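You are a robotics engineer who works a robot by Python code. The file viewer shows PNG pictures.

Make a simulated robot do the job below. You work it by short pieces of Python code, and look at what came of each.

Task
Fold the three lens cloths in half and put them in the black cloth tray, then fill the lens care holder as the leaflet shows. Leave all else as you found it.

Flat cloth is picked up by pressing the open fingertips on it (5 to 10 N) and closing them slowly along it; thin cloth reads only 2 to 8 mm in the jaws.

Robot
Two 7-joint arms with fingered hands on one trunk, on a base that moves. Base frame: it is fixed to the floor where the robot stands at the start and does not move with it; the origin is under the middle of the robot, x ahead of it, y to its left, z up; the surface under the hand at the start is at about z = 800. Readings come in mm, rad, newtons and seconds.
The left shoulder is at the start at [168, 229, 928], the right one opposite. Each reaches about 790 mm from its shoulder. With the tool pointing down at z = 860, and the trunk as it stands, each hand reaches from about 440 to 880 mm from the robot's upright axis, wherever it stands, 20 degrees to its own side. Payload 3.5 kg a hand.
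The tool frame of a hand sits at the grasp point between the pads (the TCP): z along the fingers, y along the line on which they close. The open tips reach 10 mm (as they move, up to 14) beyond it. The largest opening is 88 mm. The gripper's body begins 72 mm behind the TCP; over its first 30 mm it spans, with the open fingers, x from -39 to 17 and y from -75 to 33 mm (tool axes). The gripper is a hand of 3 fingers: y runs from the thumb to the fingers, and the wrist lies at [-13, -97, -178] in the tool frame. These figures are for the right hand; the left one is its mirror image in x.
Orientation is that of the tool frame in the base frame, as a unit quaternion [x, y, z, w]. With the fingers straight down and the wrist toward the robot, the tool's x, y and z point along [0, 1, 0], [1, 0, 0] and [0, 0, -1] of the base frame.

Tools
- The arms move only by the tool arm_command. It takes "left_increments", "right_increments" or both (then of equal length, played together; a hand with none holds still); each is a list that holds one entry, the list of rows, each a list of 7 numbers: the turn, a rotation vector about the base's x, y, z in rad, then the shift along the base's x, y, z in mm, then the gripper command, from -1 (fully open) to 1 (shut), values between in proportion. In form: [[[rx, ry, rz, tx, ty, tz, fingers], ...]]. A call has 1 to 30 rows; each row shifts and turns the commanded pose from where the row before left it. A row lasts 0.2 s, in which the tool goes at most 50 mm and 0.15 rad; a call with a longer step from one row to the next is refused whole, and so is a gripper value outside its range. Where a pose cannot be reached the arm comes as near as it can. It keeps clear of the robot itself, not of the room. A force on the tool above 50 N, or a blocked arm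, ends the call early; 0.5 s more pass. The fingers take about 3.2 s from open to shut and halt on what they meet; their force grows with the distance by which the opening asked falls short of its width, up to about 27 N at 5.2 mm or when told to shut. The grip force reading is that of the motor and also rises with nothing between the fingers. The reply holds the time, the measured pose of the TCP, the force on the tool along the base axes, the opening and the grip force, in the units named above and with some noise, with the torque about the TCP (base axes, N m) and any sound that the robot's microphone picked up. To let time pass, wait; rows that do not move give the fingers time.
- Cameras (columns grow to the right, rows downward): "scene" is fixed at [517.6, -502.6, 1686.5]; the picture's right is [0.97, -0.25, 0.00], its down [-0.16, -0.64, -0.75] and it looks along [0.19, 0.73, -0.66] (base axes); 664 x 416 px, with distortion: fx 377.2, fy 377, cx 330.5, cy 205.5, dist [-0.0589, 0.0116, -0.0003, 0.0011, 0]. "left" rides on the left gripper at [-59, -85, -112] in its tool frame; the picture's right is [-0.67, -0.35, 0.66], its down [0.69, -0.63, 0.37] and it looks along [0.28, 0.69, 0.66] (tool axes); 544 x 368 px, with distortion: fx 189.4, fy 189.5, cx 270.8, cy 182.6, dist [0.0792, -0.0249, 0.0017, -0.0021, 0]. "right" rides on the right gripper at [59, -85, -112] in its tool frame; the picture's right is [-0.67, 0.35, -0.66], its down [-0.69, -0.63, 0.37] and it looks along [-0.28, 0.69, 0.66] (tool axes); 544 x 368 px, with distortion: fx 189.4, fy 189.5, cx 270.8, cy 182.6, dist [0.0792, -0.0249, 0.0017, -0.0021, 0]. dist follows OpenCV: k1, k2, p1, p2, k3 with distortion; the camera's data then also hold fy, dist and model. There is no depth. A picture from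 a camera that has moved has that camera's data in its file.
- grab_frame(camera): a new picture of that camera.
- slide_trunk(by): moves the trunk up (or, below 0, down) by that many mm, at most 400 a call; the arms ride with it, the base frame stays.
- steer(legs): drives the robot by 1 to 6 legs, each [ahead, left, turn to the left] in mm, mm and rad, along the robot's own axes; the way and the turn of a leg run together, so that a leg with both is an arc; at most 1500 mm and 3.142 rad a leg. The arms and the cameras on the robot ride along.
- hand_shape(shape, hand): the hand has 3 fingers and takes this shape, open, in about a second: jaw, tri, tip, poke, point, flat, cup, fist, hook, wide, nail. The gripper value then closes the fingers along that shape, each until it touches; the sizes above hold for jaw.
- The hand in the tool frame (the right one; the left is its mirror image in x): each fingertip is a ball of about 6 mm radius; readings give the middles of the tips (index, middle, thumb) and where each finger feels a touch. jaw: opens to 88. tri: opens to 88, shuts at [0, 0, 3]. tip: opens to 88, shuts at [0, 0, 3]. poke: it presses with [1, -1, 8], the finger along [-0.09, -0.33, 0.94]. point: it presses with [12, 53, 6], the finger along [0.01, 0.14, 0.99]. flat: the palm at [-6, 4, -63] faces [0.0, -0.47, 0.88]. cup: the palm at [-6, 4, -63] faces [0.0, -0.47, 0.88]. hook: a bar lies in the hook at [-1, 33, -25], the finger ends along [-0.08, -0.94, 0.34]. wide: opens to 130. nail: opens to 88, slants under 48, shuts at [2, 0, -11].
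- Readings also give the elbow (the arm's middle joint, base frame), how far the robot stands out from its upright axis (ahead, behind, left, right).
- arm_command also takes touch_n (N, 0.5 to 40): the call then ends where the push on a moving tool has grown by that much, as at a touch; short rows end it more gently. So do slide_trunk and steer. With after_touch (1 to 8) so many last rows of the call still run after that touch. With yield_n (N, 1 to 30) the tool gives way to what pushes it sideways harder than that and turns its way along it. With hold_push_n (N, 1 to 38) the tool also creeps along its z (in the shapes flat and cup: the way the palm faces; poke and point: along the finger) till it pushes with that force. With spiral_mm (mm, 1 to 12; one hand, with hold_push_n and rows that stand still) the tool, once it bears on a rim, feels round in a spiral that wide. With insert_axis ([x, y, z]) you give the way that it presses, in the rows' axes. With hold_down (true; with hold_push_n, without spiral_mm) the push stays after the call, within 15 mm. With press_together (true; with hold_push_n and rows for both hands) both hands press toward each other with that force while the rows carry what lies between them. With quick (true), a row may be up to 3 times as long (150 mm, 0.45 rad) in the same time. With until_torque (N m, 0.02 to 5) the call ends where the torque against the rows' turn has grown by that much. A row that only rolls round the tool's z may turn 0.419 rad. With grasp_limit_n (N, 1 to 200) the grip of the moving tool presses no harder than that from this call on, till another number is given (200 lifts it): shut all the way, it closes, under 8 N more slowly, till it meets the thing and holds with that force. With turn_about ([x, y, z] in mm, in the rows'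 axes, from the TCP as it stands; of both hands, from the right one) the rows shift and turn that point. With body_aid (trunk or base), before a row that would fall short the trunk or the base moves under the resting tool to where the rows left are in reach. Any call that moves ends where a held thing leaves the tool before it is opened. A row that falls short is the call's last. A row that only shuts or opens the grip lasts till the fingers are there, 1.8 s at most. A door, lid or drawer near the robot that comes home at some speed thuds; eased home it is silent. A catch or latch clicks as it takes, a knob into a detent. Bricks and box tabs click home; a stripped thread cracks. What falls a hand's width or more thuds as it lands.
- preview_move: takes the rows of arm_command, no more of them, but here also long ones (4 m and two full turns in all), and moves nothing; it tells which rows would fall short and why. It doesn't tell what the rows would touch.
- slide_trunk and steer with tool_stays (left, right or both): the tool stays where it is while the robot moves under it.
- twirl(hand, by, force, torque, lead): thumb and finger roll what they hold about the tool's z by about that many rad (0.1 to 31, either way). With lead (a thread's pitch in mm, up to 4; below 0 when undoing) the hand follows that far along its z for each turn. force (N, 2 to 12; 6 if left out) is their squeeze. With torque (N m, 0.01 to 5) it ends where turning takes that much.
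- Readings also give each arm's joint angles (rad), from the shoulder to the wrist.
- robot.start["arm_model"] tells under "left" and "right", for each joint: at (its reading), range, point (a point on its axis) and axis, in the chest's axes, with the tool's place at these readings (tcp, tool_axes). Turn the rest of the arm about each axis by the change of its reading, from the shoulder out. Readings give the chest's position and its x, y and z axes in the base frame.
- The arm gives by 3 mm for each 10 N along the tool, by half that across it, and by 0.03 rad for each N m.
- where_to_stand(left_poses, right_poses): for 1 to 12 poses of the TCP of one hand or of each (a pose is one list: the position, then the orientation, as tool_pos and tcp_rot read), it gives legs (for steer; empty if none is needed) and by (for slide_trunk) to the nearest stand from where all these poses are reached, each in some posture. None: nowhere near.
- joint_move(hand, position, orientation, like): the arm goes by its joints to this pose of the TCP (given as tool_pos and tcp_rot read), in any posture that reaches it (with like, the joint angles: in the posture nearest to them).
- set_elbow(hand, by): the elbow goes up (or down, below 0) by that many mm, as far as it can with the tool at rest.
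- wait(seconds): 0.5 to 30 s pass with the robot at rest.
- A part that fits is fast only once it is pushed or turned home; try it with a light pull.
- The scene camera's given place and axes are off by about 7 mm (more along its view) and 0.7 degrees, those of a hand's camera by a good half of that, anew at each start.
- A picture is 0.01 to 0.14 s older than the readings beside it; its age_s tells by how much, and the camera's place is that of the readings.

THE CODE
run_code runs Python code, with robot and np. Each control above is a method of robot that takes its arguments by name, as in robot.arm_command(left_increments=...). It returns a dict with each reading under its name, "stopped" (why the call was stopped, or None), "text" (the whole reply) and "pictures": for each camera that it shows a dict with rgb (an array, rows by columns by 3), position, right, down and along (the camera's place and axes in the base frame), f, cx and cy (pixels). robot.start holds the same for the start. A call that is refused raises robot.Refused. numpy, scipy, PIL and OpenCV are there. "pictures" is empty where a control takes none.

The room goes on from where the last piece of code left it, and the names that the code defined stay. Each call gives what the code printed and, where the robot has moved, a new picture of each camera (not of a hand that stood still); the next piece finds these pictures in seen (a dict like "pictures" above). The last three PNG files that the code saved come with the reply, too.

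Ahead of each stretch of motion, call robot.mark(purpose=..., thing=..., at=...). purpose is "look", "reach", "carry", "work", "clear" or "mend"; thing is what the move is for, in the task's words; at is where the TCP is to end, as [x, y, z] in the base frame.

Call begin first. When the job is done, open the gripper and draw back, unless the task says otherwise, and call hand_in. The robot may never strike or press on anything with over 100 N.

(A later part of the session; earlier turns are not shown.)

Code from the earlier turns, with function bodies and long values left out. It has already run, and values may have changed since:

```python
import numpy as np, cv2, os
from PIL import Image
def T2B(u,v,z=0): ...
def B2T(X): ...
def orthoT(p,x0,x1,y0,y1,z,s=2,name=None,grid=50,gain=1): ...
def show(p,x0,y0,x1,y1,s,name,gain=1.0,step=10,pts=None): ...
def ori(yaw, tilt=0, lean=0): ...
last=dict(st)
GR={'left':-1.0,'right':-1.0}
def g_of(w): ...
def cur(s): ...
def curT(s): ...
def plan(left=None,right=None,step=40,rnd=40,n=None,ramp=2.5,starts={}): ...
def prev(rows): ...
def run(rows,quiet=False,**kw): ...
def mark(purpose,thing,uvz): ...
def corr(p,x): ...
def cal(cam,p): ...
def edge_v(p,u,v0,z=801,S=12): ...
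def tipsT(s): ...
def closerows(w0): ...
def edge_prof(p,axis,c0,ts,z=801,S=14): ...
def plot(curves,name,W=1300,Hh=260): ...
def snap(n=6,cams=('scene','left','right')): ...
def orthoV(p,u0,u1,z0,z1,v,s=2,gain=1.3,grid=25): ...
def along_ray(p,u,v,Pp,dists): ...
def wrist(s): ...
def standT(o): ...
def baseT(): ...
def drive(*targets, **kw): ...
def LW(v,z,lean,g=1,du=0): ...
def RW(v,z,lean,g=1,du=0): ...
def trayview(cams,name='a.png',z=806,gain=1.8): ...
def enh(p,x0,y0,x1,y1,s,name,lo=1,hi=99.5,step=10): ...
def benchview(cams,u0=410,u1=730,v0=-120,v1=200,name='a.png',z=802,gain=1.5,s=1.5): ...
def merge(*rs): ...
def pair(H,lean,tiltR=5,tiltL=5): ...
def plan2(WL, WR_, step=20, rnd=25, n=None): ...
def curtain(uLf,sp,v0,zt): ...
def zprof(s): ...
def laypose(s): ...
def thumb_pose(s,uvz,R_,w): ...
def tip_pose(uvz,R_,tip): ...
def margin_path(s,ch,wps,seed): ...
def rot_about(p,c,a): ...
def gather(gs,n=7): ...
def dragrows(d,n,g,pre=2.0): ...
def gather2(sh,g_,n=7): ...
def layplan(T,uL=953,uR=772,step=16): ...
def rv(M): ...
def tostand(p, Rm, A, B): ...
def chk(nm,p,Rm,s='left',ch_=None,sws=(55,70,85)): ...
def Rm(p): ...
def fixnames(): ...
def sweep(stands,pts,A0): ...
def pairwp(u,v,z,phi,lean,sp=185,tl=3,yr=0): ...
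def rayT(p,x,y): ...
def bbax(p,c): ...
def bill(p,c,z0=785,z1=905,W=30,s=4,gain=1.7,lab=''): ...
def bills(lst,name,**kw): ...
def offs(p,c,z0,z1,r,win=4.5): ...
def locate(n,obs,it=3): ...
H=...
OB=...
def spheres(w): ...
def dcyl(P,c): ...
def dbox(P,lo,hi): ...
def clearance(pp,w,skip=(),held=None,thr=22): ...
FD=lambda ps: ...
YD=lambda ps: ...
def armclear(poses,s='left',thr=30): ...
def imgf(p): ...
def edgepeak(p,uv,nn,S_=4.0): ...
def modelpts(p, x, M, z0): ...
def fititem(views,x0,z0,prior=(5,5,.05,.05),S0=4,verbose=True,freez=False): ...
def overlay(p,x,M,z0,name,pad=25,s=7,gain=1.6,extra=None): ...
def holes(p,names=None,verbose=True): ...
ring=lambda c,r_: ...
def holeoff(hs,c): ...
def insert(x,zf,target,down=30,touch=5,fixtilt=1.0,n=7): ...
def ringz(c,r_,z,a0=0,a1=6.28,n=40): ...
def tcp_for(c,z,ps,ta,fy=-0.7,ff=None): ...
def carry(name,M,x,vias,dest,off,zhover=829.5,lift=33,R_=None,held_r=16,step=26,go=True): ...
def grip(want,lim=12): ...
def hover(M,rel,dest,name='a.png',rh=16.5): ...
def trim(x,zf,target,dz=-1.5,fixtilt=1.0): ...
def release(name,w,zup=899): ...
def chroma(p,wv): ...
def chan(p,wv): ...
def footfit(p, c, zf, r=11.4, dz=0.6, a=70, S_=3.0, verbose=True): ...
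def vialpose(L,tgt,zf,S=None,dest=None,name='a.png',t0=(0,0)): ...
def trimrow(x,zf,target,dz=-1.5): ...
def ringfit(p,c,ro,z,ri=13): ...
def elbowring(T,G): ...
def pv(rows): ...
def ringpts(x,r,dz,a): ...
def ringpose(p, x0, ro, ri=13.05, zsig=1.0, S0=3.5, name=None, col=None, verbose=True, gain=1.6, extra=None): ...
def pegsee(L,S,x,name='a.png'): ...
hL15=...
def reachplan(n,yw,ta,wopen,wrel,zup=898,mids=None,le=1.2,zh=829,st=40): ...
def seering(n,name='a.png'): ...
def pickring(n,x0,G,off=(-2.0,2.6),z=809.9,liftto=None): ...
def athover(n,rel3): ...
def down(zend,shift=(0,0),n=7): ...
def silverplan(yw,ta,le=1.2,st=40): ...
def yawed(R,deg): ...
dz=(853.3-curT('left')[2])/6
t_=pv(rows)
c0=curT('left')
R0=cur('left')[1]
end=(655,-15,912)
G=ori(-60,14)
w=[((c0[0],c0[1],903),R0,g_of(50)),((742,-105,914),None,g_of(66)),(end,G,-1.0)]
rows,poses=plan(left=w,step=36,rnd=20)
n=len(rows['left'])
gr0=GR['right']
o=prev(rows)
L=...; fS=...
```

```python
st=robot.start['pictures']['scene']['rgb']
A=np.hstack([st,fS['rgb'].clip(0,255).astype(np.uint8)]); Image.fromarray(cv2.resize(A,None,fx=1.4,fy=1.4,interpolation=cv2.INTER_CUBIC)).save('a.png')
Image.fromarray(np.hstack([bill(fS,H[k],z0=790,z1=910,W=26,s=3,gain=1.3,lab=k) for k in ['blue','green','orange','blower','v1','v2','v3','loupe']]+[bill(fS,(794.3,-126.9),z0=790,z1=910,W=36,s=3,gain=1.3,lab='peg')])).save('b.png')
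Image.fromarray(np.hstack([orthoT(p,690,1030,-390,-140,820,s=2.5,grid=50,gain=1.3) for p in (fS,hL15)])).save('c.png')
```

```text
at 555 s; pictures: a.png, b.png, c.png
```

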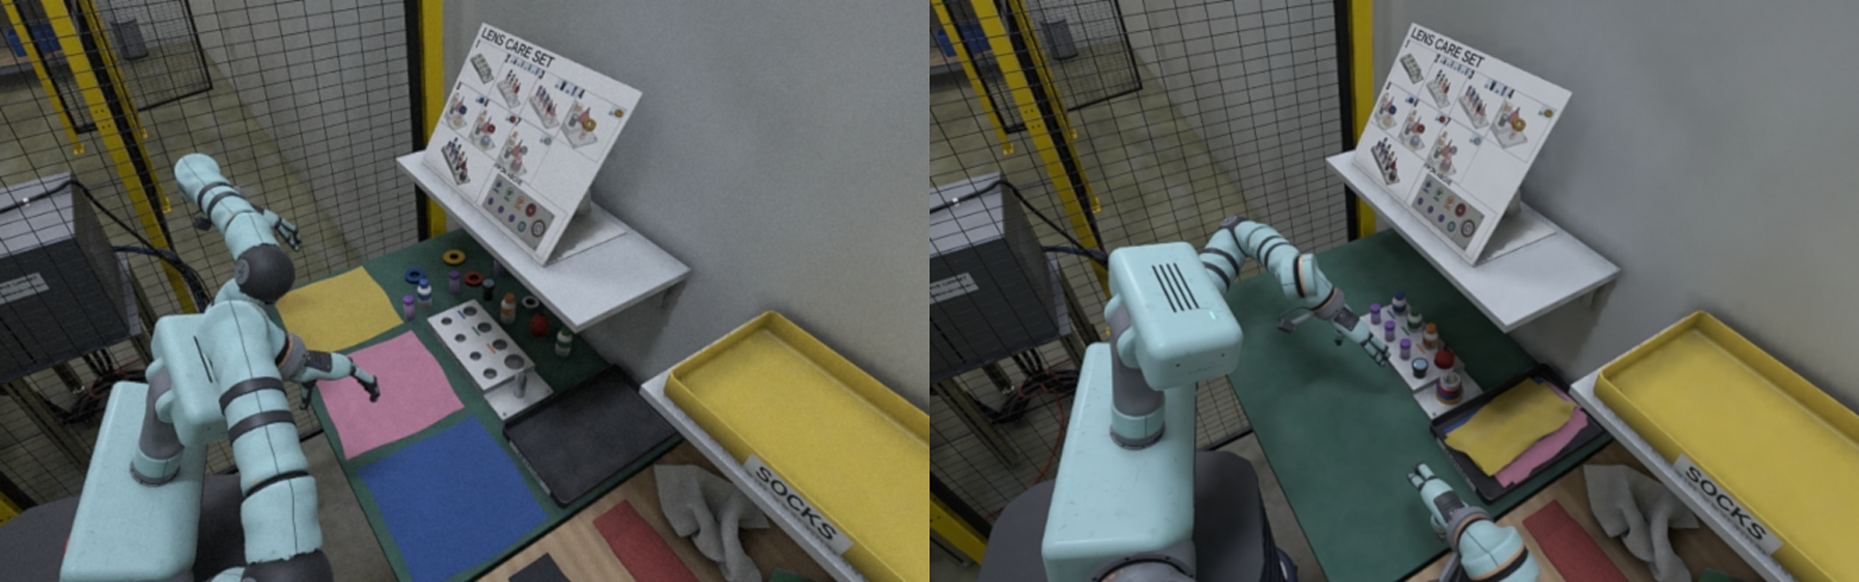

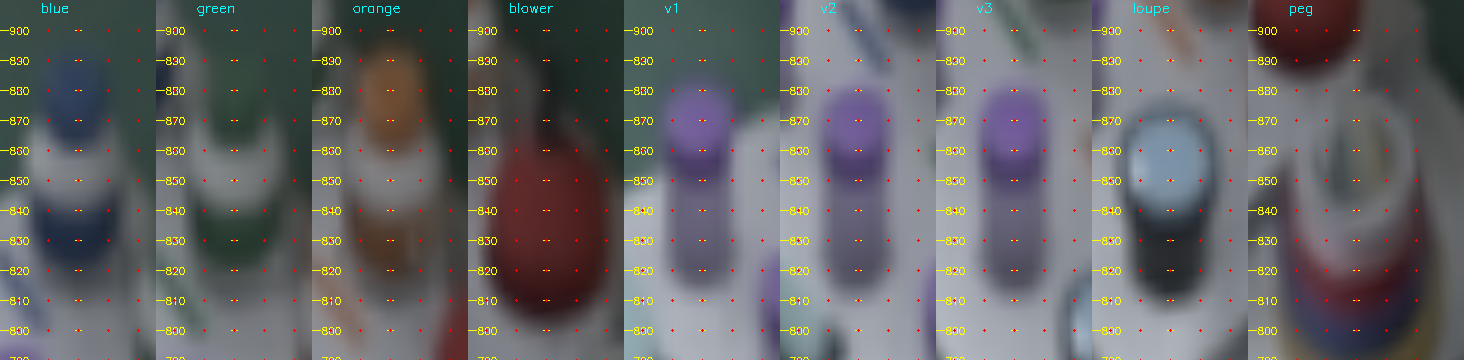

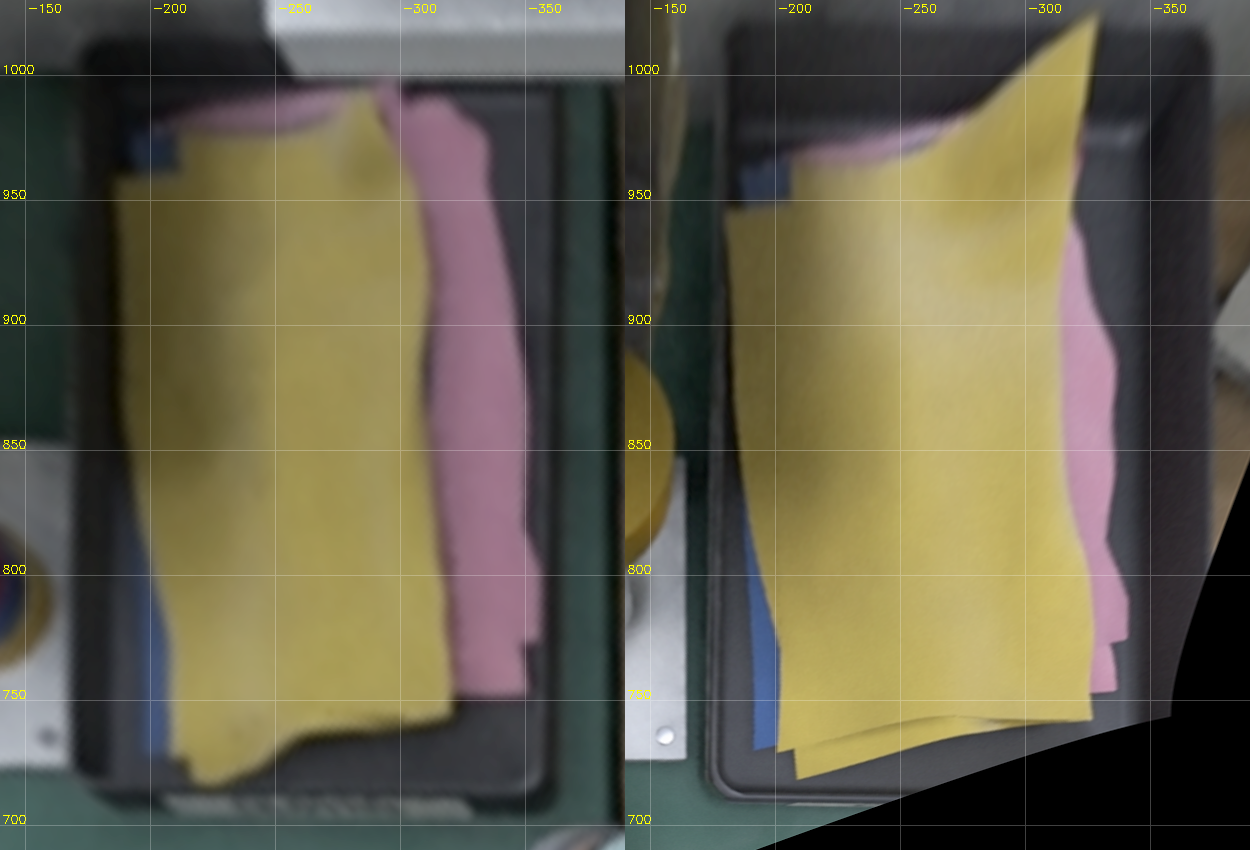

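Request:
hand_in()

```text
Handed in.
```

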